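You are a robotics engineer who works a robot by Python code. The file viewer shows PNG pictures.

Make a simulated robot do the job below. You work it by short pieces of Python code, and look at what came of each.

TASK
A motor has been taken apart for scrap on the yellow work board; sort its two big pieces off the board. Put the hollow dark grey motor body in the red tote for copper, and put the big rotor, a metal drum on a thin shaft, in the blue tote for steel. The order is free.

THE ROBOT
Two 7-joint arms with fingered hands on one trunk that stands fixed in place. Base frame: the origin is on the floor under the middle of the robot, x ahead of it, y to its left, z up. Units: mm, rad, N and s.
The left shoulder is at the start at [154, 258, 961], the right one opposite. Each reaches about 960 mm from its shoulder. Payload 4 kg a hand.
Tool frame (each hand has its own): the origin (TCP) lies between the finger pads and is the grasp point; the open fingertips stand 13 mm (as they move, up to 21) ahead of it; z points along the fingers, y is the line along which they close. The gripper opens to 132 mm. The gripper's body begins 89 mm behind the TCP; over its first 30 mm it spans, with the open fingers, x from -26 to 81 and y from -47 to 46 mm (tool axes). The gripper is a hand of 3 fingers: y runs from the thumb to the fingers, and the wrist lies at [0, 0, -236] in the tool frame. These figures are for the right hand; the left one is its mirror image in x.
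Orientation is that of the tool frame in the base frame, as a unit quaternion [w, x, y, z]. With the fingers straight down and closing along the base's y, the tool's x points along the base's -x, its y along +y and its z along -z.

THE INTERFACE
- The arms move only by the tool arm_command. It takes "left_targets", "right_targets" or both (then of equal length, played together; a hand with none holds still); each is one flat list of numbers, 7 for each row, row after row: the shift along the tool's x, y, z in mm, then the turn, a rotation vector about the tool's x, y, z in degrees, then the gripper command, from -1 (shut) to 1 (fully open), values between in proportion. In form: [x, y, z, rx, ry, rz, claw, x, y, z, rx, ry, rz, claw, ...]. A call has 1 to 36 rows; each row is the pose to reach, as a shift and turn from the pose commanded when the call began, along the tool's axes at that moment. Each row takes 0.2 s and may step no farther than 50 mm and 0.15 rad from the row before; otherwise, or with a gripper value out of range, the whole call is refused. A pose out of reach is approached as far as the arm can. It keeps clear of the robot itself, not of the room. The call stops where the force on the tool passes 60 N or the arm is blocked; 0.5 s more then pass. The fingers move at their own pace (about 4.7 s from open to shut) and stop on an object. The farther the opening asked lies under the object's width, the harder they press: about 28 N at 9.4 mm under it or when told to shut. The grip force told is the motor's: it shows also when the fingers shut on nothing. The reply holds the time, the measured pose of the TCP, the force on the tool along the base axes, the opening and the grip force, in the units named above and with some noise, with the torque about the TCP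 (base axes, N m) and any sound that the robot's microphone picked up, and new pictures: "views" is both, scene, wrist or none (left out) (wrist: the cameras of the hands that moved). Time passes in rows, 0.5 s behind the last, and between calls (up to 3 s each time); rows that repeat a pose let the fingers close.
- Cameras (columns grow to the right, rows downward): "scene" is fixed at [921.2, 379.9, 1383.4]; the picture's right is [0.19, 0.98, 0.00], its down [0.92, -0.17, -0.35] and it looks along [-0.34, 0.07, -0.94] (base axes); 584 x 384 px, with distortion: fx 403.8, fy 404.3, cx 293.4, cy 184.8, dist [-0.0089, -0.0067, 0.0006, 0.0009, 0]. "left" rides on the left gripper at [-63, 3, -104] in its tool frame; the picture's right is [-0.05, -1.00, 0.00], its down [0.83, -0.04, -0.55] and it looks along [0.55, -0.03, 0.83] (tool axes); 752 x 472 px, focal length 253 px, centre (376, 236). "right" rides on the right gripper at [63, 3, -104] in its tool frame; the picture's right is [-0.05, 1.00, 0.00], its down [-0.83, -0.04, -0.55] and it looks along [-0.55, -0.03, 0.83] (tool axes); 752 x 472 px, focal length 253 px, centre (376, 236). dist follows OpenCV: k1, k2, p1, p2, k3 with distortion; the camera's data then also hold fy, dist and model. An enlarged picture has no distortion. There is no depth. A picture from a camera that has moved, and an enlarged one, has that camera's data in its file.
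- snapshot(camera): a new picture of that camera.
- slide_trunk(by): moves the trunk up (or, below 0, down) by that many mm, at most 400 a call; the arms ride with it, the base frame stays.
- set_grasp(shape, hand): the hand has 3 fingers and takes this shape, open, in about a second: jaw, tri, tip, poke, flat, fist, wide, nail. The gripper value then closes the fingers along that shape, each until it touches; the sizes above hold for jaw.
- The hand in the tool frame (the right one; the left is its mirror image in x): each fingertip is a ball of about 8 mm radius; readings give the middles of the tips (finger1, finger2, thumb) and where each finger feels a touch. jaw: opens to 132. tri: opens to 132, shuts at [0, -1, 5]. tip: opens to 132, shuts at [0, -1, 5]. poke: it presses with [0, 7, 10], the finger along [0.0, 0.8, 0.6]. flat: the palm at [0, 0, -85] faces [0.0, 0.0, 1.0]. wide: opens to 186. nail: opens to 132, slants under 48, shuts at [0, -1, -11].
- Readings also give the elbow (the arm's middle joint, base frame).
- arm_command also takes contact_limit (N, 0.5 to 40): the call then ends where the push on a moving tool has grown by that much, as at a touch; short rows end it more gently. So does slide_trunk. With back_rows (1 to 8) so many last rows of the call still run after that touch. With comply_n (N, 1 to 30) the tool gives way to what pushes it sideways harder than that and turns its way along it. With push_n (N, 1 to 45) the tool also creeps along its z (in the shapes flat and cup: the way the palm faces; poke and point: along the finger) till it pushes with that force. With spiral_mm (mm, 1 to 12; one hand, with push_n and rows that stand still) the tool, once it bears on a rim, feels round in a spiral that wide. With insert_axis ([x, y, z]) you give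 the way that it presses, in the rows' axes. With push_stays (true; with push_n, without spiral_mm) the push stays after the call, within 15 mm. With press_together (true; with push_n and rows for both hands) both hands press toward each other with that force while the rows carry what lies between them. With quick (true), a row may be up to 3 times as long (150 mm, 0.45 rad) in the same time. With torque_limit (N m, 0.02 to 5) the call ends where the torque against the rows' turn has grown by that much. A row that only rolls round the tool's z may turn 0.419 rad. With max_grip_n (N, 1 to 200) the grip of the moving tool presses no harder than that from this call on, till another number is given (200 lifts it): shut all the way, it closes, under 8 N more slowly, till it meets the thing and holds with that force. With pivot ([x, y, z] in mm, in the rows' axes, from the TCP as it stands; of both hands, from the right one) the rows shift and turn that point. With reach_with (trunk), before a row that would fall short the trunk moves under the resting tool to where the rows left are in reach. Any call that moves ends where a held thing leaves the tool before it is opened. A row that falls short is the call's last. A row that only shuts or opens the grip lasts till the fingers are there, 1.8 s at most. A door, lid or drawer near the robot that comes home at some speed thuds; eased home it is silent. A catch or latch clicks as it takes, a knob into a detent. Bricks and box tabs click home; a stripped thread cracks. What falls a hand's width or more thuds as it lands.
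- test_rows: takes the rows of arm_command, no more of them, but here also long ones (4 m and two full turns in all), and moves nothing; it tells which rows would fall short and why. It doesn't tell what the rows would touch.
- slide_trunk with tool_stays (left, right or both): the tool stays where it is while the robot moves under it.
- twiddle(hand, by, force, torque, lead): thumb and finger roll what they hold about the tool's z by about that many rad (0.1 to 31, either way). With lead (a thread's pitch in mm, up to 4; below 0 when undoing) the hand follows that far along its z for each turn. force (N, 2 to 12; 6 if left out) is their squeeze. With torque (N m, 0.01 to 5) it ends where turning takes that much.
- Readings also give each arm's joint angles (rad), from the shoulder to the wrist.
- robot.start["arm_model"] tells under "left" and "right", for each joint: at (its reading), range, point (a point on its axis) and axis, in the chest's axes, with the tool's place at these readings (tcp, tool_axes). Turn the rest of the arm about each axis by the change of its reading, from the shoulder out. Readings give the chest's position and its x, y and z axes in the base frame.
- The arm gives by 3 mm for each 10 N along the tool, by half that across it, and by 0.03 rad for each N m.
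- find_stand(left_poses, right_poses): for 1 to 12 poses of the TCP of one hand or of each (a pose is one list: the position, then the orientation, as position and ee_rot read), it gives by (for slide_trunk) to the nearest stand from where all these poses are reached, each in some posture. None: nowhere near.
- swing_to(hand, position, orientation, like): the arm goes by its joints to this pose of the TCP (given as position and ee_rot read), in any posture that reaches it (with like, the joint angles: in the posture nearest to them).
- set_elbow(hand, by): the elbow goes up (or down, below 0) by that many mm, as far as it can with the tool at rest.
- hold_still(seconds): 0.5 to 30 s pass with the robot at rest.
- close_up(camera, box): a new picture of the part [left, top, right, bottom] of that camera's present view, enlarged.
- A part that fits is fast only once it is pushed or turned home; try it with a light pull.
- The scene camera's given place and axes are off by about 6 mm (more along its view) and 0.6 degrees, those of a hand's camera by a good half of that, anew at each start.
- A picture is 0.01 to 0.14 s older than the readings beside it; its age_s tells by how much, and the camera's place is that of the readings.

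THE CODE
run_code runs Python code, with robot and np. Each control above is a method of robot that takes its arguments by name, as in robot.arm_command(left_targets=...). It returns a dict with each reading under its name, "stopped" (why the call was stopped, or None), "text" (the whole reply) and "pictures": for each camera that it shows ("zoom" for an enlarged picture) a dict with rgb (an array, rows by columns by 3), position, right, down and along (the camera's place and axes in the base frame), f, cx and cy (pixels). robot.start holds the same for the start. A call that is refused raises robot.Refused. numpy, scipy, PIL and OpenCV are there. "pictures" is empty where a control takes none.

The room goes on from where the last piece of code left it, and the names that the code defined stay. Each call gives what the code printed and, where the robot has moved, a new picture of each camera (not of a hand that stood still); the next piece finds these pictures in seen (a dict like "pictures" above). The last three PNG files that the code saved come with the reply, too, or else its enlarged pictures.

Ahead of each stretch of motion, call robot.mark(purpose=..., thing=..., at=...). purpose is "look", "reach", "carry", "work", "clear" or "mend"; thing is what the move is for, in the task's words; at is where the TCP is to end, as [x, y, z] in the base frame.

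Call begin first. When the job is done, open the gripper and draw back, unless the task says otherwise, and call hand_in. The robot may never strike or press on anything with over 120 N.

Request:
begin()

```text
The code runs in /workdir/runs/start0.
clock: 0.0
left_position: [317.6, 454.6, 659.6]
left_ee_rot: [-0.001, 0.001, 1.0, -0.001]
left_contact_force: [-0.2, -0.2, -0.2]
left_torque: [-0.04, -0.02, 0.01]
left_width: 131.9
left_grasp_force: 0.0
left_shape: jaw
left_fingertips: [[-12.0, 75.0, 4.3], [12.4, 73.9, 4.4], [0.2, -75.1, 3.4]]
left_joint angles: [-0.689, 0.726, 1.154, 2.421, -1.873, 1.723, -1.522]
left_elbow: [-55.7, 504.8, 851.1]
right_position: [665.5, 130.9, 667.1]
right_ee_rot: [0.0, 0.0, 1.0, -0.001]
right_contact_force: [-0.6, -0.5, 0.5]
right_torque: [0.04, 0.0, 0.0]
right_width: 132.1
right_grasp_force: 0.1
right_shape: jaw
right_fingertips: [[12.1, 74.2, 4.9], [-11.6, 74.2, 5.5], [0.5, -75.2, 4.2]]
right_joint angles: [1.663, -0.08, -1.285, 1.312, 1.129, -1.761, -0.274]
right_elbow: [471.7, -203.0, 852.5]
trunk travel left (down, up): [-37.0, 424.0]
chest position: [121.7, 3.3, 977.9]
chest axes: [[0.8958, -0.0008, -0.4445], [-0.0002, 1.0, -0.0023], [0.4445, 0.0021, 0.8958]]
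at 0 s; pictures: scene, right, left
```

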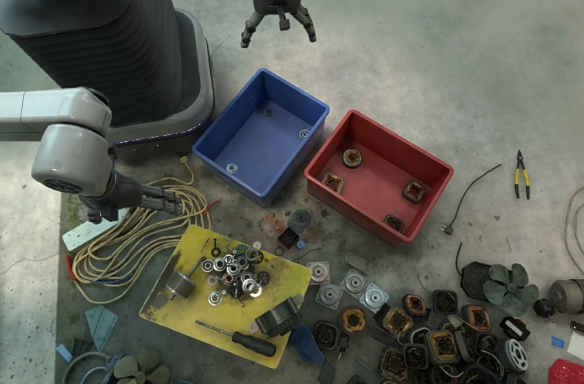

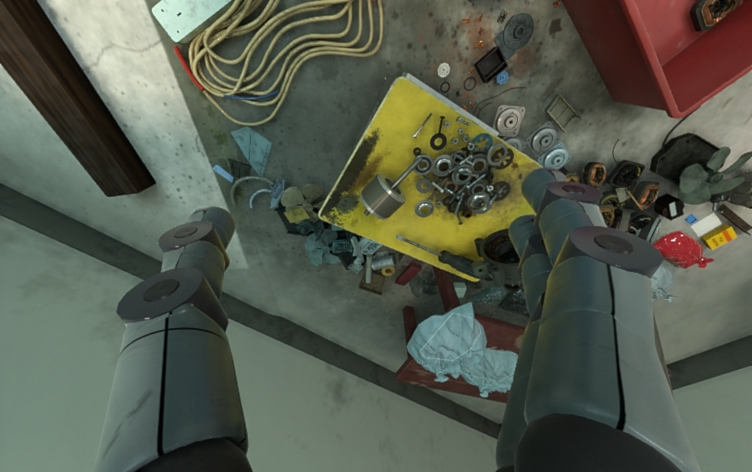

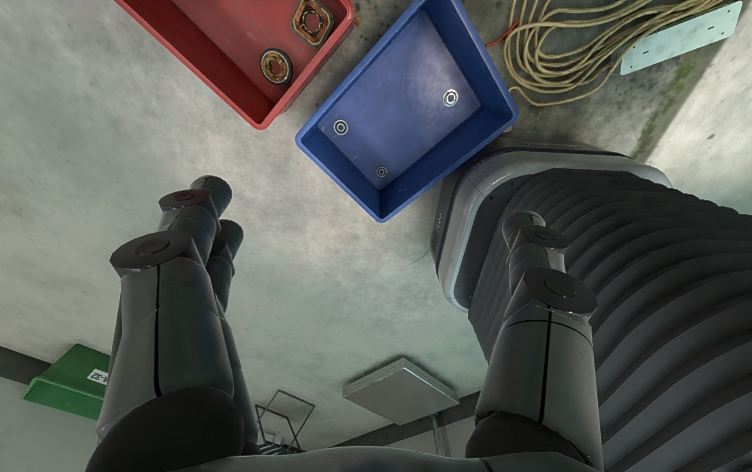

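```python
from PIL import Image
import os
print(robot.start.keys())
for k,v in robot.start['pictures'].items():
    print(k,{a:b for a,b in v.items() if a!='rgb'})
print(robot.start['arm_model'])
z1=robot.close_up(camera='scene',box=[130,215,330,375])['pictures']
print(z1.keys())
for k,v in z1.items(): print(k,{a:b for a,b in v.items() if a!='rgb'}, v['rgb'].shape)
z2=robot.close_up(camera='right',box=[310,60,570,300])['pictures']
for k,v in z2.items(): print(k,{a:b for a,b in v.items() if a!='rgb'}, v['rgb'].shape)
```

```text
dict_keys(['stopped', 'text', 'clock', 'left_position', 'left_ee_rot', 'left_contact_force', 'left_torque', 'left_width', 'left_grasp_force', 'left_shape', 'left_fingertips', 'left_joint angles', 'left_elbow', 'right_position', 'right_ee_rot', 'right_contact_force', 'right_torque', 'right_width', 'right_grasp_force', 'right_shape', 'right_fingertips', 'right_joint angles', 'right_elbow', 'trunk travel left (down, up)', 'chest position', 'chest axes', 'pictures', 'arm_model'])
scene {'position': array([ 921.2,  379.9, 1383.4]), 'right': array([0.1862, 0.9825, 0.    ]), 'down': array([ 0.9201, -0.1744, -0.3506]), 'along': array([-0.3445,  0.0653, -0.9365]), 'f': 403.8, 'cx': 293.4, 'cy': 184.8, 'fy': 404.3, 'dist': array([-0.0089, -0.0067,  0.0006,  0.0009,  0.    ]), 'model': 'radial', 'age_s': 0.046}
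right {'position': array([601.9, 133.4, 772.4]), 'right': array([ 0.0527,  0.9986, -0.0011]), 'down': array([ 0.8296, -0.0432,  0.5565]), 'along': array([ 0.5558, -0.0303, -0.8308]), 'f': 253.0, 'cx': 376.0, 'cy': 236.0, 'age_s': 0.049}
left {'position': array([380.1, 458.5, 765.6]), 'right': array([ 5.130e-02, -9.987e-01,  4.000e-04]), 'down': array([-0.8305, -0.0425,  0.5554]), 'along': array([-0.5546, -0.0289, -0.8315]), 'f': 253.0, 'cx': 376.0, 'cy': 236.0, 'age_s': 0.039}
{'left': {'at': [-0.68906, 0.72693, 1.15384, 2.42025, -1.87256, 1.72194, -1.52228], 'range': [[-1.15192, 2.96706], [-0.40143, 2.56563], [-2.56563, 2.56563], [0.03491, 2.51327], [-2.86234, 2.86234], [-2.00713, 2.00713], [-3.00197, 3.00197]], 'point': [[34.6, 182.5, -0.3], [34.5, 256.0, -0.2], [-13.6, 323.8, -59.1], [-104.0, 503.5, -189.6], [-0.2, 527.8, -127.8], [203.5, 450.5, 16.7], [228.2, 450.7, -32.5]], 'axis': [[0.001, -1.0, -0.002], [0.7752, 0.0021, -0.6317], [0.4727, -0.6653, 0.5779], [0.539, -0.3005, -0.7869], [-0.8154, 0.0482, -0.5769], [0.0416, 0.9988, 0.0247], [-0.448, -0.0035, 0.894]], 'slides': [False, False, False, False, False, False, False], 'tcp': [309.4, 451.3, -194.6], 'tool_axes': [[-0.894, -0.0002, -0.448], [-0.0017, 1.0, 0.003], [0.448, 0.0035, -0.894]]}, 'right': {'at': [1.66417, -0.08063, -1.28386, 1.31214, 1.12905, -1.76174, -0.27384], 'range': [[-1.15192, 2.96706], [-0.40143, 2.56563], [-2.56563, 2.56563], [0.03491, 2.51327], [-2.86234, 2.86234], [-2.00713, 2.00713], [-3.00197, 3.00197]], 'point': [[35.0, -186.8, -1.1], [35.1, -260.4, -1.2], [136.1, -252.1, 8.8], [368.6, -202.6, 40.8], [417.7, -95.3, 76.4], [512.2, 126.2, 178.3], [536.8, 126.3, 129.2]], 'axis': [[0.001, -1.0, -0.002], [0.0984, 0.0021, -0.9951], [0.9918, 0.0814, 0.0982], [-0.0714, -0.284, 0.9562], [0.1516, 0.9444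, 0.2919], [0.8607, -0.2713, 0.4308], [0.4484, 0.0033, -0.8938]], 'slides': [False, False, False, False, False, False, False], 'tcp': [618.1, 126.9, -32.9], 'tool_axes': [[-0.8938, 0.0009, -0.4484], [-0.0007, 1.0, 0.0033], [0.4484, 0.0033, -0.8938]]}}
dict_keys(['zoom'])
zoom {'position': array([ 921.2,  379.9, 1383.4]), 'right': array([0.1862, 0.9825, 0.    ]), 'down': array([ 0.9201, -0.1744, -0.3506]), 'along': array([-0.3445,  0.0653, -0.9365]), 'f': 968.2, 'cx': 445.0, 'cy': -72.4, 'age_s': 0.046} (385, 584, 3)
zoom {'position': array([601.9, 133.4, 772.4]), 'right': array([ 0.0527,  0.9986, -0.0011]), 'down': array([ 0.8296, -0.0432,  0.5565]), 'along': array([ 0.5558, -0.0303, -0.8308]), 'f': 497.5, 'cx': 250.1, 'cy': 346.1, 'age_s': 0.049} (472, 752, 3)
at 0 s; pictures: 002_zoom.png, 003_zoom.png
```

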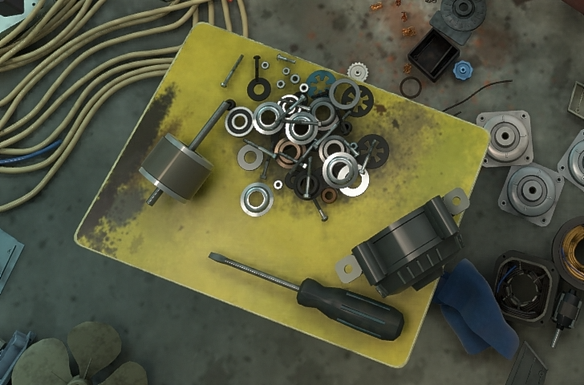

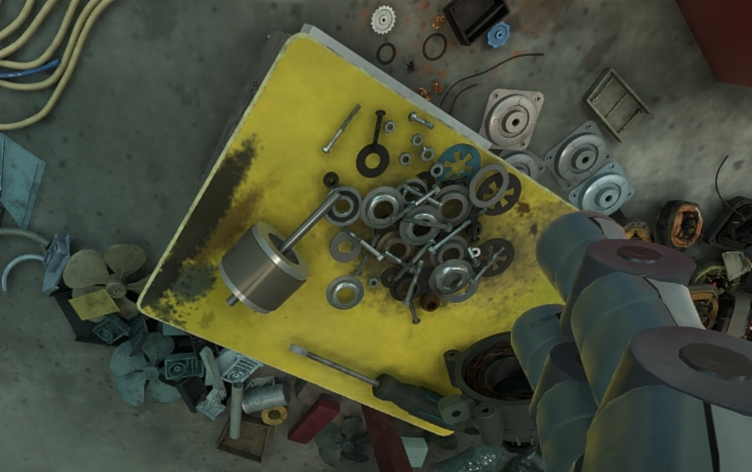

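```python
zs_rot=robot.close_up(camera='scene',box=[150,250,230,310])['pictures']['zoom']
zs_body=robot.close_up(camera='scene',box=[232,285,322,365])['pictures']['zoom']
zr_rot=robot.close_up(camera='right',box=[335,140,455,230])['pictures']['zoom']
for v in (zs_rot,zs_body,zr_rot): print({a:b for a,b in v.items() if a in('f','cx','cy')}, v['rgb'].shape)
```

```text
{'f': 2582.7, 'cx': 954.8, 'cy': -416.4} (385, 584, 3)
{'f': 1938.4, 'cx': 371.3, 'cy': -480.4} (385, 584, 3)
{'f': 1326.8, 'cx': 276.4, 'cy': 503.5} (472, 752, 3)
at 0 s; pictures: 004_zoom.png, 005_zoom.png, 006_zoom.png
```

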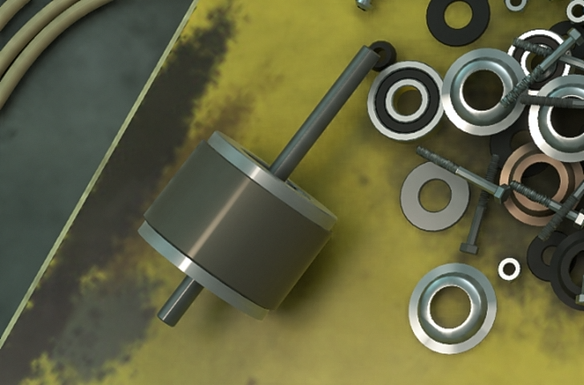

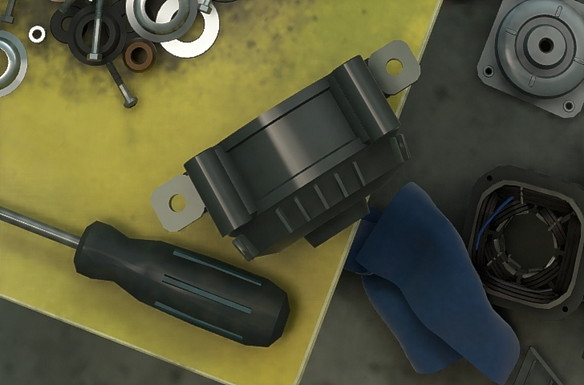

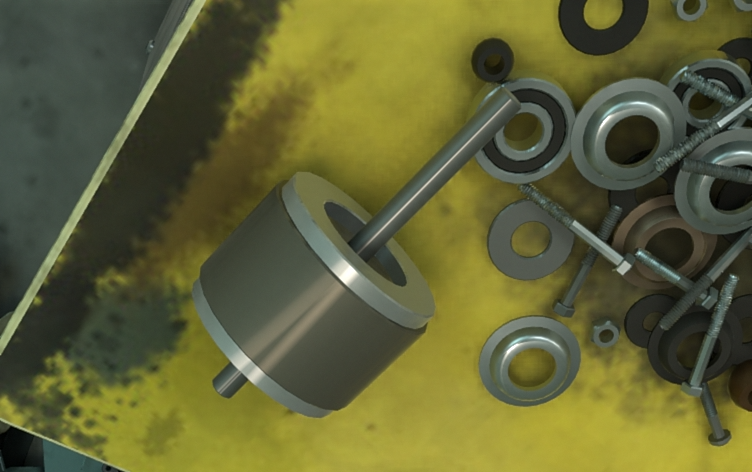

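```python
import cv2
from scipy.spatial.transform import Rotation as Rot
def ray(c,u,v):
    if 'dist' in c and c.get('dist') is not None:
        K=np.array([[c['f'],0,c['cx']],[0,c.get('fy',c['f']),c['cy']],[0,0,1.]])
        x,y=cv2.undistortPoints(np.array([[[u,v]]],float),K,np.array(c['dist']))[0,0]
    else:
        x=(u-c['cx'])/c['f']; y=(v-c['cy'])/c['f']
    d=np.array(c['along'])+x*np.array(c['right'])+y*np.array(c['down'])
    return np.array(c['position'],float), d/np.linalg.norm(d)
def tri(*obs):
    A=np.zeros((3,3));b=np.zeros(3);rs=[ray(*o) for o in obs]
    for p,d in rs:
        M=np.eye(3)-np.outer(d,d);A+=M;b+=M@p
    X=np.linalg.solve(A,b)
    return X.round(1),[round(float(np.linalg.norm(np.cross(X-p,d))),1) for p,d in rs]
def onz(c,u,v,z):
    p,d=ray(c,u,v); return (p+d*(z-p[2])/d[2]).round(1)
def proj(c,X):
    q=np.array(X,float)-c['position']; z=q@c['along']
    return np.array([c['cx']+c['f']*(q@c['right'])/z, c['cy']+c.get('fy',c['f'])*(q@c['down'])/z])
S=robot.start['pictures']['scene'];R0=robot.start['pictures']['right'];L0=robot.start['pictures']['left']
Z1=z1['zoom'];Z2=z2['zoom']
print('corner top',tri((Z1,200,23),(Z2,300,34)))
print('corner left',tri((Z1,75,240),(Z2,139,305)))
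print('washer',tri((zs_rot,434,197),(zr_rot,531,239)))
print('cap',tri((zs_rot,452,308),(zr_rot,531,364)))
print('nut',tri((zs_rot,509,268),(zr_rot,606,333)))
print('black washer',tri((zs_rot,458,14),(zr_rot,603,12)))
print('shaft long end',tri((zs_rot,371,51),(zr_rot,510,97)))
print('shaft short end',tri((zs_rot,165,321),(zr_rot,222,388)))
print('screwdriver tip',tri((Z1,210,255),(Z2,291,348)))
# totes
print('blue corners')
print(tri((S,263,68),(L0,381,222)))
print(tri((S,330,107),(L0,296,139)))
print(tri((S,192,150),(L0,519,118)))
print('bearings in blue',tri((S,231.5,168),(L0,451,97)),tri((S,304,133),(L0,341,127)),tri((S,268,112),(L0,381,172)))
print('red',tri((S,351,109),(L0,260,129)),tri((S,352,157),(L0,276,66)), tri((S,304,173),(L0,356,13)))
print('red',tri((S,410,242),(R0,677,118)))
```

```text
corner top (array([612.7, 169.1, 378.6]), [4.4, 4.4])
corner left (array([808.9,  28.4, 388.8]), [4.1, 4.1])
washer (array([763.5, 206.2, 387.3]), [4.0, 4.0])
cap (array([805.4, 208.3, 390.2]), [4.2, 4.2])
nut (array([795.2, 231.3, 390.6]), [4.1, 4.1])
black washer (array([696.5, 223.2, 386.1]), [4.5, 4.5])
shaft long end (array([710.4, 193.7, 414.9]), [4.4, 4.4])
shaft short end (array([793.3, 110.6, 419.7]), [4.4, 4.4])
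screwdriver tip (array([849.8, 160.3, 404.7]), [4.4, 4.4])
blue corners
(array([ 97.1, 433.7, 283.3]), [1.3, 1.3])
(array([245. , 625.6, 214.6]), [7.1, 7.1])
(array([308.8, 163. , 204.1]), [0.1, 0.1])
bearings in blue (array([327.4, 267.9,  51.2]), [1.1, 1.1]) (array([247.9, 544. ,  71.2]), [2.8, 2.8]) (array([132.7, 431.9,  64.7]), [0.7, 0.7])
red (array([258.4, 698.8, 202.6]), [4.3, 4.3]) (array([369.3, 694.9,  57.4]), [4.5, 4.5]) (array([454.2, 499.1, 203.3]), [3.3, 3.3])
red (array([726.5, 775.3, 178.7]), [1.7, 1.7])
at 0 s; pictures: none, as the robot has not moved
```

```python
zs_blue=robot.close_up(camera='scene',box=[180,60,340,215])['pictures']['zoom']
zs_red=robot.close_up(camera='scene',box=[295,100,465,255])['pictures']['zoom']
zr_body=robot.close_up(camera='right',box=[430,190,560,300])['pictures']['zoom']
```

```text
at 0 s; pictures: 007_zoom.png, 008_zoom.png, 009_zoom.png
```

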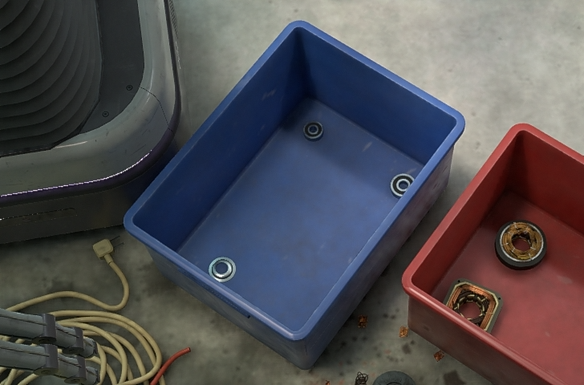

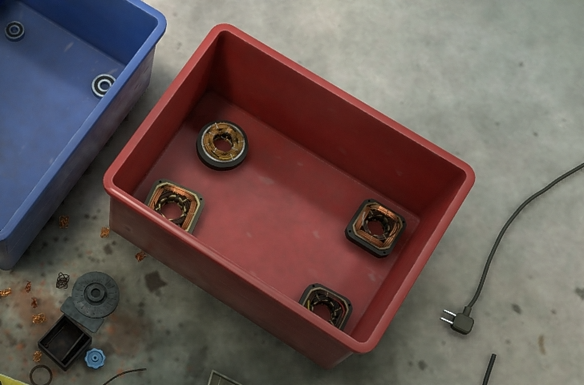

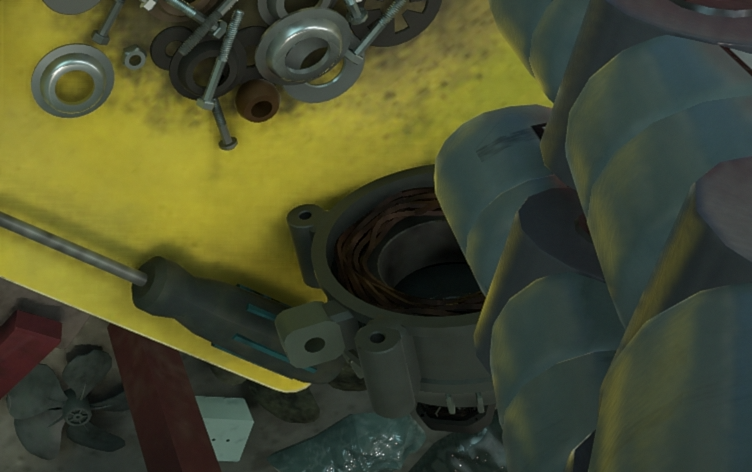

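```python
print('ear',tri((zs_body,177,203),(zr_body,315,345)))
print('boss top-left front',tri((zs_body,201,158),(zr_body,378,338)))
print('handle start',tri((zs_body,80,242),(zr_body,142,279)))
for name,(u,v),z in [('earL',(177,203),440),('earR',(395,67),440),('front L',(186,166),440),('front R',(362,55),460),('backhub',(340,225),440),('front top',(275,105),490),('shoulder top',(308,178),490),('handle end',(280,315),400),('handle edge',(235,266),400),('handle edge2',(180,246),400)]:
    print(name,onz(zs_body,u,v,z))
for name,(u,v),z in [('a',(211,138),417),('b',(335,228),417),('c',(144,218),417),('d',(272,310),417),('end',(371,51),417),('end2',(165,321),417)]:
    print(name,onz(zs_rot,u,v,z))
print('board',[onz(Z1,u,v,388) for u,v in [(200,22),(492,130),(404,369),(74,240)]])
print('blue rim',[onz(zs_blue,u,v,200) for u,v in [(298,20),(465,120),(298,342),(123,223)]])
print('red rim',[onz(zs_red,u,v,200) for u,v in [(221,23),(476,172),(366,354),(103,185)]])
print('blue floor',[onz(zs_blue,u,v,10) for u,v in [(306,95),(178,255),(313,130),(403,185),(222,268)]])
print('red floor',[onz(zs_red,u,v,30) for u,v in [(210,90),(222,143),(173,204),(377,225),(325,305)]])
```

```text
ear (array([889. , 294.2, 456. ]), [3.4, 3.4])
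boss top-left front (array([873. , 309. , 471.1]), [3.4, 3.4])
handle start (array([895.9, 240.6, 402.2]), [4.2, 4.2])
earL [886.7 295.7 440. ]
earR [846.1 405.5 440. ]
front L [871.5 302.2 440. ]
front R [839.7 391.  460. ]
backhub [910.  367.5 440. ]
front top [856.2 348.9 490. ]
shoulder top [889.  357.9 490. ]
handle end [943.3 332.1 400. ]
handle edge [918.2 314.8 400. ]
handle edge2 [904.6 290.6 400. ]
a [729.6 136.2 417. ]
b [770.6 177.9 417. ]
c [754.  109.6 417. ]
d [795.2 152.6 417. ]
end [708.5 197.9 417. ]
end2 [791.9 114.3 417. ]
board [array([611.6, 174.5, 388. ]), array([780.1, 455.3, 388. ]), array([982.1, 329.2, 388. ]), array([808.4,  31.4, 388. ])]
blue rim [array([ 34.9, 436.7, 200. ]), array([237.7, 633.6, 200. ]), array([509.5, 360. , 200. ]), array([305.4, 162. , 200. ])]
red rim [array([255.7, 705.3, 200. ]), array([529.2, 974. , 200. ]), array([730.2, 768.5, 200. ]), array([458., 502., 200.])]
blue floor [array([ 36.1, 435.6,  10. ]), array([274.6, 202.5,  10. ]), array([101.1, 436. ,  10. ]), array([222.2, 555.8,  10. ]), array([307.7, 264.3,  10. ])]
red floor [array([270. , 708.3,  30. ]), array([358.6, 705.4,  30. ]), array([439.3, 613.1,  30. ]), array([525.2, 893.3,  30. ]), array([625.6, 788. ,  30. ])]
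at 0 s; pictures: none, as the robot has not moved
```

```python
def Rq(q): return Rot.from_quat([q[1],q[2],q[3],q[0]])
def qR(R):
    q=R.as_quat(); return [float(q[3]),float(q[0]),float(q[1]),float(q[2])]
def frame(z,y):
    z=np.array(z,float);z/=np.linalg.norm(z);y=np.array(y,float);y-=z*(y@z);y/=np.linalg.norm(y)
    return Rot.from_matrix(np.c_[np.cross(y,z),y,z])
def dirv(az,el=0):
    a,e=np.radians([az,el]);return np.array([np.cos(a)*np.cos(e),np.sin(a)*np.cos(e),np.sin(e)])
def zt(az,tilt): return dirv(az,-90+tilt)
def fs(p,R,hand='left'):
    r=robot.find_stand(**{hand+'_poses':[list(map(float,p))+qR(R)]})
    return r
r=fs([762,145,420],frame([0,0,-1],dirv(45)));print(r)
for t in (0,10,20,30):
    print('body',t,fs([875,355,455],frame(zt(20,t),dirv(110)))['text'])
for z in (40,70,100):
    print('blue',z,fs([285,385,z],frame(zt(45,5),dirv(45)))['text'])
for p in ([493,737,70],[493,737,120],[493,737,160],[450,700,70],[450,700,110],[400,650,90]):
    print('red',p,fs(p,frame(zt(55,30),dirv(145)))['text'])
for z in (60,120,160):
    print('blue right',z,fs([330,290,z],frame(zt(74,30),dirv(74)),'right')['text'])
```

```text
{'stopped': None, 'text': 'by: 0.0', 'by': 0.0, 'pictures': {}}
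body 0 by: None
body 10 by: None
body 20 by: None
body 30 by: 0.0
blue 40 by: None
blue 70 by: 0.0
blue 100 by: 0.0
red [493, 737, 70] by: None
red [493, 737, 120] by: None
red [493, 737, 160] by: None
red [450, 700, 70] by: None
red [450, 700, 110] by: None
red [400, 650, 90] by: None
blue right 60 by: None
blue right 120 by: None
blue right 160 by: None
at 0 s; pictures: scene
```

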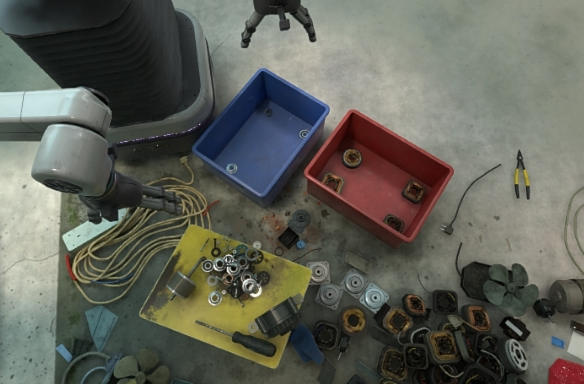

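```python
from scipy.optimize import least_squares
AM=robot.start['arm_model']
def fk(hand,q,cp,ca,full=False):
    m=AM[hand];pts=np.array(m['point'],float);ax=np.array(m['axis'],float);ax/=np.linalg.norm(ax,axis=1)[:,None]
    R=np.eye(3);t=np.zeros(3);P=[]
    for i in range(7):
        P.append(R@pts[i]+t)
        Ri=Rot.from_rotvec(ax[i]*(q[i]-m['at'][i])).as_matrix()
        t=t+R@(pts[i]-Ri@pts[i]);R=R@Ri
    C=np.array(ca).T
    p=C@(R@np.array(m['tcp'])+t)+cp
    T=C@R@np.array(m['tool_axes']).T
    if full: return p,T,[C@a+cp for a in P]
    return p,T
st=robot.start;cp=np.array(st['chest position']);ca=st['chest axes']
p,T,P=fk('left',st['left_joint angles'],cp,ca,True);print(p.round(1),T.round(3),np.round(P,1))
P=np.array(P);print(np.linalg.norm(P[3]-P[1]),np.linalg.norm(P[5]-P[3]))
sh=P[1]
def lowest(x,y,yaz=None):
    lo,hi=20,400
    def ok(z):
        d=np.array([x,y,z])-np.array([170,258,924]);d/=np.linalg.norm(d)
        az=np.degrees(np.arctan2(d[1],d[0]))
        return fs([x,y,z],frame(d,dirv(az+90 if yaz is None else yaz)))['by']
    while hi-lo>4:
        m=(lo+hi)/2
        if ok(m) is None: lo=m
        else: hi=m
    return hi,ok(hi)
for xy in [(285,385),(493,737),(450,700),(400,650)]:
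    print(xy,lowest(*xy))
```

```text
[311.9 453.9 665. ] [[-1.    -0.001  0.003]
 [-0.001  1.     0.002]
 [-0.003  0.001 -1.   ]] [[152.5 185.8 961.8]
 [152.5 259.3 961.8]
 [ 83.1 326.9 930.2]
 [-56.  506.3 853. ]
 [ 64.4 530.6 862.2]
 [311.1 453.5 901.4]
 [311.3 453.6 846.3]]
341.04986958263214 374.07271102910516
(285, 385) (55.625, 0.0)
(493, 737) (245.625, 0.0)
(450, 700) (204.0625, 0.0)
(400, 650) (159.53125, 0.0)
at 0 s; pictures: scene
```

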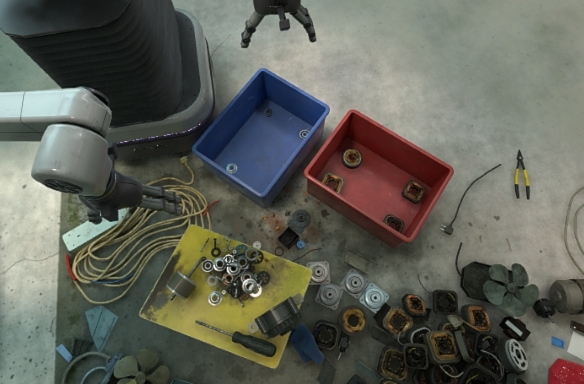

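```python
from scipy.spatial.transform import Slerp
cur={h:(np.array(st[h+'_position'],float),Rq(st[h+'_ee_rot'])) for h in('left','right')}
def rows(hand,poses,base=None):
    p0,R0_=base or cur[hand];out=[]
    for p,R,g in poses:
        out+=list(R0_.inv().apply(np.array(p,float)-p0))+list(np.degrees((R0_.inv()*R).as_rotvec()))+[g]
    return [float(x) for x in out]
def test(poses,hand='left'):
    return robot.test_rows(**{hand+'_targets':rows(hand,poses)})['text']
Rr=frame(zt(56,33),dirv(146))
print(test([([450,600,500],Rr,1)]+[([450,700,z],Rr,1) for z in (300,240,220,200,190,180,170,160,150)]))
Rb=frame(zt(45,10),dirv(45))
print(test([([285,385,z],Rb,1) for z in (400,200,100,70,60,50,40,30,20)]))
for t in (0,10,20):
    Rg=frame(zt(20,t),dirv(110))
    print(t,test([([700,380,620],Rg,1),([850,350,540],Rg,1),([875,355,455],Rg,1)]))
```

```text
left hand would fall short: row 8, 9, 10 (row 8: the arm is stretched; short by 4.0 mm and 0.0 rad; no clear posture reaches the last pose from here; with reach_with the robot looks for a place from which the rows are in reach)
left fingertips at the last pose, as now bent (base frame): [[394.0, 752.0, 156.0], [383.0, 736.0, 142.0], [512.0, 660.0, 150.0]]
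left hand would fall short: row 9 (row 9: the arm is stretched; short by 8.0 mm and 0.0 rad; no clear posture reaches the last pose from here; with reach_with the robot looks for a place from which the rows are in reach)
left fingertips at the last pose, as now bent (base frame): [[345.0, 429.0, 30.0], [328.0, 446.0, 30.0], [233.0, 333.0, 5.0]]
0 left hand would fall short: row 2, 3 (row 2: joint 1, 2 at its end (1 is at the shoulder); short by 56.0 mm and 0.0 rad; no clear posture reaches the last pose from here; with reach_with the robot looks for a place from which the rows are in reach)
left fingertips at the last pose, as now bent (base frame): [[860.0, 429.0, 453.0], [837.0, 421.0, 453.0], [900.0, 285.0, 454.0]]
10 left hand would fall short: row 3 (row 3: joint 5 at its end (1 is at the shoulder); short by 32.0 mm and 0.0 rad; no clear posture reaches the last pose from here; it does with the tool turned by [0.175, -0.489, 0.0] rad about the base axes; with reach_with the robot looks for a place from which the rows are in reach)
left fingertips at the last pose, as now bent (base frame): [[860.0, 430.0, 455.0], [838.0, 421.0, 451.0], [901.0, 286.0, 454.0]]
20 every row is in reach
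left fingertips at the last pose, as now bent (base frame): [[861.0, 430.0, 458.0], [840.0, 422.0, 449.0], [901.0, 286.0, 454.0]]
at 0 s; pictures: scene
```

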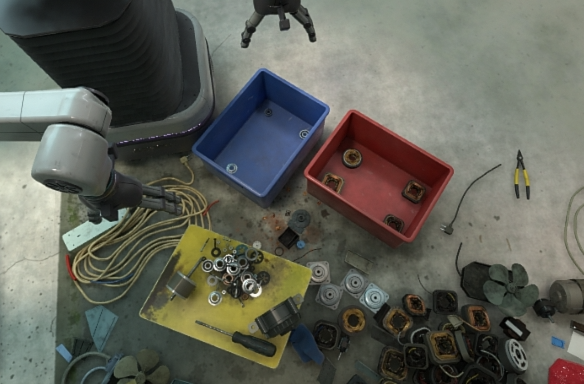

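```python
from scipy.interpolate import CubicSpline, PchipInterpolator
def upd(r,hands=('left','right')):
    for h in hands:
        if h+'_position' in r: cur[h]=(np.array(r[h+'_position'],float),Rq(r[h+'_ee_rot']))
def gv(w): return float(np.clip(w/66-1,-1,1))
def bez(P,t):
    P=[np.array(p,float) for p in P]
    while len(P)>1: P=[(1-t)*a+t*b for a,b in zip(P[:-1],P[1:])]
    return P[0]
def ease(n):
    t=np.arange(1,n+1)/n; return (1-np.cos(np.pi*t))/2
def path(ctrl,Ra,Rb,ga,gb,n,r0=0,r1=1):
    ts=np.linspace(0,1,400);pp=np.array([bez(ctrl,t) for t in ts]);s=np.r_[0,np.cumsum(np.linalg.norm(np.diff(pp,axis=0),axis=1))];s/=s[-1]
    sl=Slerp([0,1],Rot.concatenate([Ra,Rb]));out=[]
    for e in ease(n):
        p=np.array([np.interp(e,s,pp[:,k]) for k in range(3)])
        out.append((p,sl(float(np.clip((e-r0)/(r1-r0),0,1))),ga+(gb-ga)*e))
    return out
def steps(hand,poses):
    P=[cur[hand][0]]+[p for p,_,_ in poses];Rs=[cur[hand][1]]+[R for _,R,_ in poses]
    return round(max(np.linalg.norm(np.array(a)-b) for a,b in zip(P[1:],P[:-1])),1),round(max((a.inv()*b).magnitude() for a,b in zip(Rs[1:],Rs[:-1])),3)
robot.mark(purpose='reach',thing='big rotor',at=[318,455,623])
r=robot.slide_trunk(by=-37);print(r['text']);upd(r)
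Rrot=frame([0,0,-1],dirv(45))
pl=path([cur['left'][0],[600,330,640],[760,142,600],[760,142,525]],cur['left'][1],Rrot,1,gv(92),20)
pr=path([cur['right'][0],[540,-240,650]],cur['right'][1],cur['right'][1],1,1,14);pr+=[pr[-1]]*6
print(steps('left',pl),steps('right',pr))
print(robot.test_rows(left_targets=rows('left',pl),right_targets=rows('right',pr))['text'])
print(test(pl[1::2]+[([760,142,425],Rrot,0),([750,150,520],Rrot,0),([400,330,500],Rrot,0),([280,392,300],Rrot,0),([280,392,150],Rrot,0),([280,392,35],Rrot,0)]))
```

```text
clock: 1.1
left_position: [316.4, 453.9, 624.2]
left_ee_rot: [0.0, 0.001, 1.0, -0.002]
left_contact_force: [-0.7, -0.1, -0.5]
left_torque: [0.02, -0.02, -0.02]
left_width: 131.9
left_grasp_force: 0.2
left_shape: jaw
left_fingertips: [[-12.0, 75.0, 4.3], [12.4, 73.9, 4.4], [0.2, -75.1, 3.4]]
left_joint angles: [-0.679, 0.648, 1.255, 2.466, -1.82, 1.724, -1.574]
left_elbow: [-58.6, 490.8, 812.2]
right_position: [665.3, 129.5, 632.0]
right_ee_rot: [0.0, 0.0, 1.0, -0.001]
right_contact_force: [0.3, 0.0, -0.1]
right_torque: [0.0, 0.02, 0.02]
right_width: 132.1
right_grasp_force: 0.1
right_shape: jaw
right_fingertips: [[12.1, 74.2, 4.9], [-11.6, 74.2, 5.5], [0.5, -75.2, 4.2]]
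right_joint angles: [1.543, -0.169, -1.049, 1.386, 0.838, -1.972, -0.328]
right_elbow: [464.0, -172.5, 748.4]
trunk travel left (down, up): [0.0, 461.0]
chest position: [145.8, 1.9, 927.8]
chest axes: [[0.8567, -0.0012, -0.5158], [0.0, 1.0, -0.0023], [0.5158, 0.002, 0.8567]]
(np.float64(45.2), 0.061) (np.float64(43.5), 0.0)
left hand would fall short: row 17, 18, 19, 20 (row 17: joint 1, 2 at its end (1 is at the shoulder); short by 20.0 mm and 0.035 rad; the last pose is in reach with the trunk moved by 50.0 mm; with reach_with the robot looks for a place from which the rows are in reach)
left fingertips at the last pose, as now bent (base frame): [[821.0, 187.0, 520.0], [804.0, 204.0, 520.0], [707.0, 90.0, 520.0]]
right fingertips at the last pose, as now bent (base frame): [[527.0, -166.0, 645.0], [551.0, -166.0, 645.0], [539.0, -315.0, 646.0]]
left hand would fall short: row 8, 9, 10, 11, 12, 13, 14, 15, 16 (row 8: the arm would meet the other arm; short by 49.0 mm and 0.052 rad; another posture of the arm reaches the last pose; with reach_with the robot looks for a place from which the rows are in reach)
left fingertips at the last pose, as now bent (base frame): [[340.0, 438.0, 31.0], [323.0, 455.0, 31.0], [227.0, 341.0, 31.0]]
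at 1 s; pictures: scene, right, left
```

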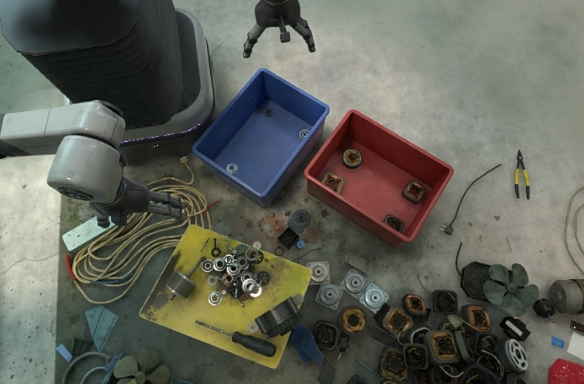

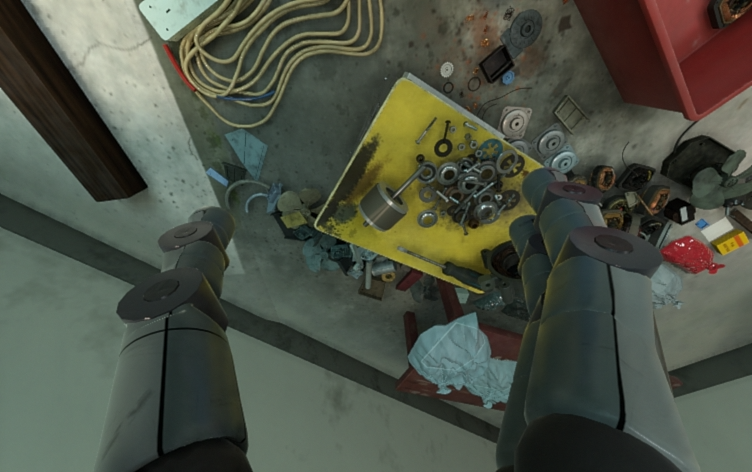

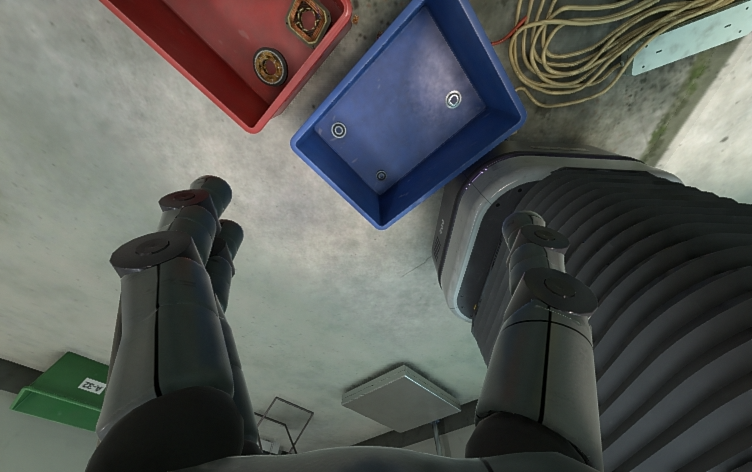

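```python
last=r
R1=seen['right'];L1=seen['left']
def chest(): return np.array(last['chest position']),last['chest axes']
def ik(p,R,q0,hand='left',w=0.3,qref=None):
    cp,ca=chest();rg=np.array(AM[hand]['range']);q0=np.clip(q0,rg[:,0]+1e-3,rg[:,1]-1e-3)
    qref=q0 if qref is None else np.array(qref)
    def f(q):
        pp,T=fk(hand,q,cp,ca)
        return np.r_[pp-p,300*(Rot.from_matrix(T)*R.inv()).as_rotvec(),w*(q-qref)]
    s=least_squares(f,q0,bounds=(rg[:,0],rg[:,1]))
    return s.x,np.linalg.norm(s.fun[:6]),fk(hand,s.x,cp,ca,True)[2][3]
print(np.round(fk('left',last['left_joint angles'],*chest(),True)[2],0))
q=np.array(last['left_joint angles'])
for p,R,g in pl[1::2]:
    q,e,el=ik(p,R,q);print(p.round(),q.round(2),round(e,1),el.round())
print()
rng=np.random.default_rng(0);rg=np.array(AM['left']['range'])
sol=[]
for i in range(40):
    q,e,el=ik(np.array([760,142,525.]),Rrot,rng.uniform(rg[:,0],rg[:,1]))
    if e<1: sol.append((round(el[2]),q.round(2).tolist(),el.round()))
for s in sorted(sol,key=lambda s:s[0]): print(s)
```

```text
[[175. 184. 909.]
 [175. 258. 909.]
 [ 99. 319. 881.]
 [-58. 487. 812.]
 [ 61. 518. 823.]
 [311. 453. 864.]
 [311. 453. 809.]]
[329. 448. 625.] [-0.66  0.73  1.21  2.44 -1.82  1.72 -1.53] 0.0 [-37. 507. 813.]
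[366. 431. 626.] [-0.61  0.91  1.14  2.4  -1.8   1.7  -1.43] 0.0 [ 12. 544. 821.]
[423. 401. 628.] [-0.56  1.21  1.04  2.31 -1.75  1.62 -1.31] 0.0 [ 97. 585. 852.]
[493. 361. 626.] [-0.6   1.57  1.    2.17 -1.64  1.46 -1.25] 0.0 [206. 597. 905.]
[567. 311. 621.] [-0.69  1.9   1.04  1.96 -1.54  1.34 -1.27] 0.0 [310. 570. 941.]
[637. 257. 610.] [-0.78  2.19  1.09  1.73 -1.46  1.28 -1.37] 0.0 [391. 519. 949.]
[697. 206. 593.] [-0.87  2.42  1.13  1.48 -1.41  1.26 -1.49] 0.0 [447. 461. 940.]
[739. 165. 568.] [-1.08  2.57  1.36  1.25 -1.53  1.33 -1.61] 0.0 [476. 417. 890.]
[758. 144. 539.] [-1.15  2.57  1.41  1.24 -1.59  1.28 -1.67] 24.3 [474. 417. 869.]
[760. 142. 525.] [-1.15  2.57  1.38  1.24 -1.58  1.24 -1.69] 29.3 [474. 417. 868.]

(658, [1.18, -0.1, -0.35, 1.3, 0.15, -1.94, 1.18], array([402., 215., 658.]))
(659, [1.18, -0.15, -0.29, 1.28, 0.06, -1.93, 1.13], array([399., 199., 659.]))
(667, [1.17, -0.28, -0.12, 1.24, -0.16, -1.91, 1.0], array([394., 160., 667.]))
(673, [1.18, -0.4, 0.34, 1.38, 2.59, 1.88, -2.6], array([388., 135., 673.]))
(681, [1.19, -0.4, 0.05, 1.2, -0.36, -1.87, 0.89], array([392., 127., 681.]))
(716, [1.41, 0.3, -0.67, 1.15, -2.45, 1.76, -1.92], array([444., 340., 716.]))
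(722, [1.45, 0.37, -1.0, 1.43, 0.92, -1.73, 1.62], array([443., 355., 722.]))
(752, [1.55, 0.43, -1.17, 1.45, 1.06, -1.64, 1.68], array([454., 374., 752.]))
(770, [1.61, 0.42, -1.08, 1.1, -2.09, 1.59, -1.79], array([465., 372., 770.]))
(806, [1.76, 0.5, -1.47, 1.46, 1.27, -1.48, 1.75], array([471., 392., 806.]))
(846, [1.91, 0.47, -1.65, 1.08, -1.65, 1.35, -1.73], array([486., 382., 846.]))
(849, [1.92, 0.47, -1.66, 1.08, -1.63, 1.34, -1.73], array([487., 382., 849.]))
(849, [1.93, 0.5, -1.7, 1.47, 1.43, -1.35, 1.78], array([482., 393., 849.]))
(857, [1.96, 0.46, -1.72, 1.08, -1.59, 1.31, -1.73], array([489., 381., 857.]))
(891, [2.09, 0.43, -1.98, 1.08, -1.38, 1.2, -1.74], array([496., 373., 891.]))
(920, [2.19, 0.42, -2.07, 1.47, 1.7, -1.12, 1.78], array([496., 373., 920.]))
(1007, [2.48, 0.12, -2.57, 1.42, 2.28, -0.8, 1.59], array([ 501.,  283., 1007.]))
at 1 s; pictures: none, as the robot has not moved
```

```python
def sim(poses,q=None,every=2):
    q=np.array(last['left_joint angles']) if q is None else q
    for i,(p,R,g) in enumerate(poses):
        q,e,el=ik(np.array(p,float),R,q)
        if i%every==every-1: print(np.round(p),q.round(2),round(e,1),el.round())
    return q
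for ctrl in ([cur['left'][0],[760,142,525]],[cur['left'][0],[400,400,520],[760,142,525]],[cur['left'][0],[380,430,470],[600,280,540],[760,142,525]]):
    pl=path(ctrl,cur['left'][1],Rrot,1,gv(92),20)
    print(steps('left',pl))
    ext=[([760,142,425],Rrot,0),([750,150,520],Rrot,0),([400,330,500],Rrot,0),([280,392,300],Rrot,0),([280,392,150],Rrot,0),([280,392,35],Rrot,0)]
    print(robot.test_rows(left_targets=rows('left',pl+ext),right_targets=rows('right',pr+[pr[-1]]*6))['text'].split('\n')[0])
    sim(pl,every=4)
```

```text
(np.float64(43.1), 0.061)
left hand would fall short: row 17, 18, 19, 20, 21, 22, 25, 26 (row 17: joint 1, 2 at its end (1 is at the shoulder); short by 7.0 mm and 0.0 rad; another posture of the arm reaches the last pose; with reach_with the robot looks for a place from which the rows are in reach)
[359. 424. 615.] [-0.61  0.88  1.11  2.43 -1.84  1.68 -1.43] 0.0 [  4. 538. 817.]
[470. 346. 590.] [-0.56  1.56  0.86  2.23 -1.72  1.38 -1.18] 0.0 [203. 598. 900.]
[607. 250. 559.] [-0.78  2.2   0.96  1.8  -1.51  1.15 -1.29] 0.0 [393. 517. 947.]
[718. 172. 534.] [-0.97  2.57  1.1   1.32 -1.4   1.17 -1.58] 0.0 [476. 419. 913.]
[760. 142. 525.] [-1.15  2.57  1.38  1.24 -1.58  1.24 -1.69] 29.3 [474. 417. 868.]
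(np.float64(43.9), 0.061)
left hand would fall short: row 17, 18, 19, 20, 21, 22, 25, 26 (row 17: joint 1, 2 at its end (1 is at the shoulder); short by 7.0 mm and 0.017 rad; another posture of the arm reaches the last pose; with reach_with the robot looks for a place from which the rows are in reach)
[352. 430. 592.] [-0.63  0.84  1.06  2.42 -1.89  1.64 -1.48] 0.0 [ -9. 529. 814.]
[461. 354. 549.] [-0.54  1.55  0.72  2.2  -1.79  1.29 -1.19] 0.0 [199. 598. 895.]
[602. 255. 529.] [-0.79  2.22  0.88  1.78 -1.52  1.06 -1.29] 0.0 [399. 513. 945.]
[716. 173. 525.] [-0.99  2.57  1.1   1.31 -1.41  1.15 -1.58] 0.0 [476. 419. 908.]
[760. 142. 525.] [-1.15  2.57  1.38  1.24 -1.58  1.24 -1.69] 29.3 [474. 417. 868.]
(np.float64(45.4), 0.061)
left hand would fall short: row 17, 18, 19, 20, 21, 22, 25, 26 (row 17: joint 1, 2 at its end (1 is at the shoulder); short by 5.0 mm and 0.0 rad; another posture of the arm reaches the last pose; with reach_with the robot looks for a place from which the rows are in reach)
[345. 441. 579.] [-0.65  0.79  1.05  2.4  -1.92  1.61 -1.53] 0.0 [-21. 519. 812.]
[458. 371. 526.] [-0.49  1.51  0.62  2.17 -1.83  1.25 -1.25] 0.0 [186. 598. 886.]
[604. 267. 524.] [-0.76  2.22  0.83  1.77 -1.5   1.03 -1.32] 0.0 [396. 514. 950.]
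[718. 178. 527.] [-0.97  2.57  1.07  1.32 -1.38  1.14 -1.6 ] 0.0 [475. 420. 914.]
[760. 142. 525.] [-1.15  2.57  1.38  1.24 -1.58  1.24 -1.69] 29.3 [474. 417. 868.]
at 1 s; pictures: scene
```

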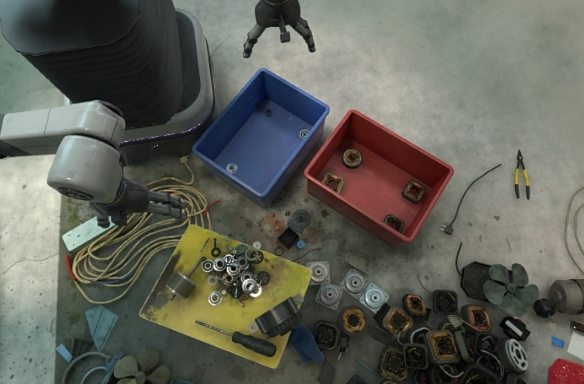

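```python
q0=np.array(last['left_joint angles'])
def swing_sim(q0,q1,n=10):
    for t in np.linspace(0,1,n+1):
        p,T,P=fk('left',q0+(q1-q0)*t,*chest(),True);print(round(t,2),p.round(),T[:,2].round(2),P[3].round())
for like in ([1.76,0.47,-1.4,1.08,-1.85,1.47,-1.75],[1.45,0.33,-0.75,1.13,-2.35,1.72,-1.9],[2.1,0.43,-1.98,1.08,-1.38,1.2,-1.74]):
    q1,e,el=ik(np.array([760,142,530.]),Rrot,np.array(like));print(q1.round(2),e)
    swing_sim(q0,q1)
```

```text
[ 1.78  0.47 -1.38  1.09 -1.85  1.47 -1.74] 7.773419219328512e-06
0.0 [312. 453. 627.] [ 0.01 -0.   -1.  ] [-58. 487. 812.]
0.1 [357. 425. 589.] [ 0.08 -0.22 -0.97] [-28. 479. 749.]
0.2 [410. 380. 556.] [ 0.11 -0.4  -0.91] [ 17. 470. 694.]
0.3 [466. 321. 535.] [ 0.11 -0.55 -0.83] [ 75. 460. 653.]
0.4 [518. 253. 525.] [ 0.06 -0.65 -0.76] [141. 448. 628.]
0.5 [560. 183. 523.] [-0.02 -0.68 -0.73] [211. 436. 620.]
0.6 [593. 123. 523.] [-0.11 -0.66 -0.75] [281. 423. 630.]
0.7 [621.  81. 519.] [-0.16 -0.57 -0.81] [345. 412. 657.]
0.8 [653.  67. 512.] [-0.16 -0.42 -0.89] [402. 401. 698.]
0.9 [699.  87. 511.] [-0.11 -0.23 -0.97] [446. 391. 751.]
1.0 [760. 142. 530.] [ 0.  0. -1.] [478. 383. 813.]
[ 1.46  0.34 -0.76  1.14 -2.36  1.73 -1.88] 1.4596716008893086e-05
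0.0 [312. 453. 627.] [ 0.01 -0.   -1.  ] [-58. 487. 812.]
0.1 [345. 452. 591.] [ 0.06 -0.13 -0.99] [-36. 477. 755.]
0.2 [386. 436. 552.] [ 0.09 -0.25 -0.96] [ -1. 465. 704.]
0.3 [434. 405. 518.] [ 0.1  -0.36 -0.93] [ 45. 453. 662.]
0.4 [487. 359. 492.] [ 0.09 -0.45 -0.89] [100. 440. 631.]
0.5 [540. 306. 478.] [ 0.05 -0.5  -0.87] [162. 425. 612.]
0.6 [590. 249. 474.] [-0.01 -0.5  -0.87] [227. 411. 609.]
0.7 [635. 199. 478.] [-0.05 -0.45 -0.89] [291. 395. 619.]
0.8 [676. 160. 488.] [-0.08 -0.35 -0.93] [351. 380. 644.]
0.9 [716. 140. 504.] [-0.06 -0.19 -0.98] [405. 365. 681.]
1.0 [760. 142. 530.] [ 0.  0. -1.] [450. 350. 729.]
[ 2.1   0.43 -1.98  1.09 -1.38  1.2  -1.73] 6.611062826006657e-06
0.0 [312. 453. 627.] [ 0.01 -0.   -1.  ] [-58. 487. 812.]
0.1 [366. 398. 588.] [ 0.09 -0.3  -0.95] [-23. 477. 740.]
0.2 [426. 324. 566.] [ 0.13 -0.55 -0.82] [ 31. 466. 681.]
0.3 [481. 237. 563.] [ 0.08 -0.73 -0.68] [100. 452. 639.]
0.4 [521. 145. 571.] [-0.02 -0.82 -0.57] [177. 438. 619.]
0.5 [542.  61. 579.] [-0.16 -0.83 -0.54] [256. 423. 622.]
0.6 [550.  -3. 575.] [-0.28 -0.76 -0.58] [330. 409. 646.]
0.7 [562. -34. 552.] [-0.34 -0.64 -0.69] [395. 396. 688.]
0.8 [596. -22. 521.] [-0.31 -0.46 -0.83] [446. 386. 747.]
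0.9 [664.  38. 503.] [-0.19 -0.24 -0.95] [481. 378. 817.]
1.0 [760. 142. 530.] [ 0.  0. -1.] [496. 374. 894.]
at 1 s; pictures: none, as the robot has not moved
```

```python
pr=path([cur['right'][0],[560,-220,640]],cur['right'][1],cur['right'][1],1,1,13)
print(steps('right',pr),test(pr,'right').split('\n')[0])
t=test(pr,'right')
if t.startswith('every'):
    robot.mark(purpose='clear',thing='room over the yellow work board for the left hand',at=[560,-220,640])
    r=robot.arm_command(right_targets=rows('right',pr));upd(r);last=r;print(r['stopped'],r['right_position'],r['right_elbow'])
    robot.mark(purpose='reach',thing='big rotor',at=[760,142,545])
    r=robot.swing_to(hand='left',position=[760,142,545],orientation=qR(Rrot),like=[1.68,0.44,-1.15,1.1,-2.03,1.6,-1.79]);upd(r);last=r;print(r['text'])
```

```text
(np.float64(44.0), 0.0) every row is in reach
None [559.1, -221.0, 637.8] [350.9, -542.2, 838.9]
clock: 11.2
left_position: [760.7, 142.8, 544.9]
left_ee_rot: [-0.001, 0.383, 0.924, -0.001]
left_contact_force: [0.6, 0.1, 0.2]
left_torque: [-0.05, -0.02, -0.01]
left_width: 131.9
left_grasp_force: 0.0
left_shape: jaw
left_fingertips: [[-12.0, 75.0, 4.3], [12.4, 73.9, 4.4], [0.2, -75.1, 3.4]]
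left_joint angles: [1.681, 0.468, -1.155, 1.162, -2.005, 1.595, -1.749]
left_elbow: [469.0, 384.4, 787.4]
right_position: [559.0, -221.2, 638.2]
right_ee_rot: [-0.001, 0.0, 1.0, -0.001]
right_contact_force: [-0.4, -0.3, -0.6]
right_torque: [0.0, -0.01, 0.01]
right_width: 132.1
right_grasp_force: 0.1
right_shape: jaw
right_fingertips: [[12.1, 74.2, 4.9], [-11.6, 74.2, 5.5], [0.5, -75.2, 4.2]]
right_joint angles: [1.655, 1.075, -1.201, 2.391, 1.395, -1.702, -0.304]
right_elbow: [350.1, -542.4, 838.5]
trunk travel left (down, up): [0.0, 461.0]
chest position: [148.1, 0.5, 927.3]
chest axes: [[0.8553, 0.0002, -0.5182], [0.0, 1.0, 0.0005], [0.5182, -0.0004, 0.8553]]
at 11 s; pictures: scene, right, left
```

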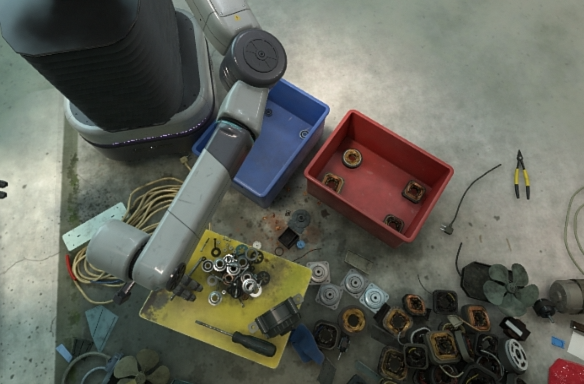

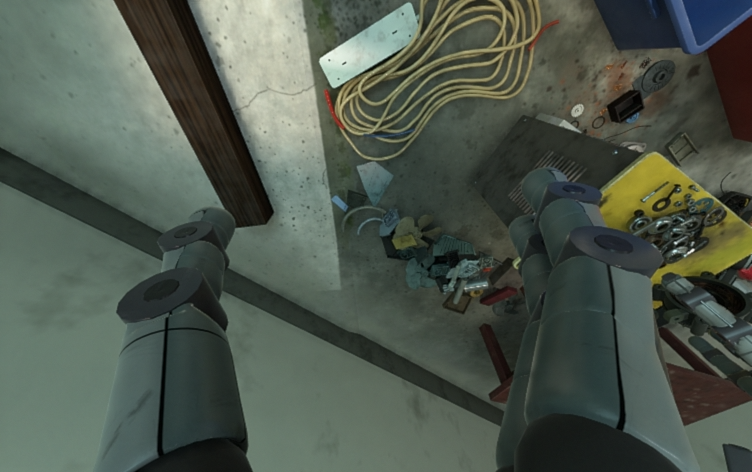

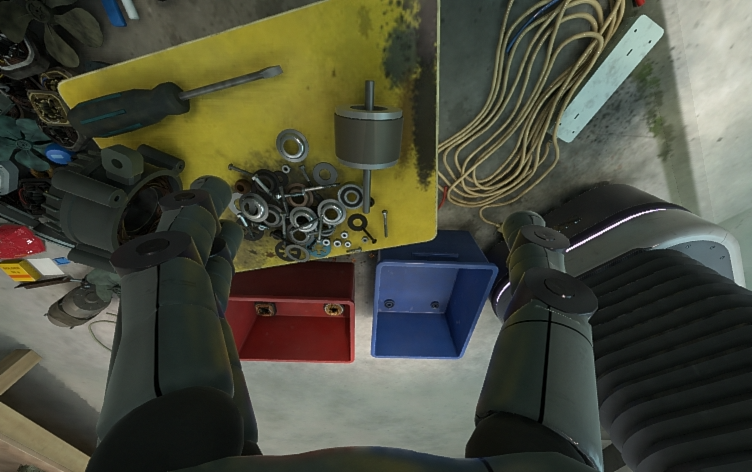

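```python
L2=seen['left'];R2=seen['right'];S2=seen['scene']
zl_rot=robot.close_up(camera='left',box=[250,70,470,260])['pictures']['zoom']
zl_body=robot.close_up(camera='left',box=[20,80,240,270])['pictures']['zoom']
zl_tote=robot.close_up(camera='left',box=[220,210,510,380])['pictures']['zoom']
```

```text
at 11 s; pictures: 080_zoom.png, 081_zoom.png, 082_zoom.png
```

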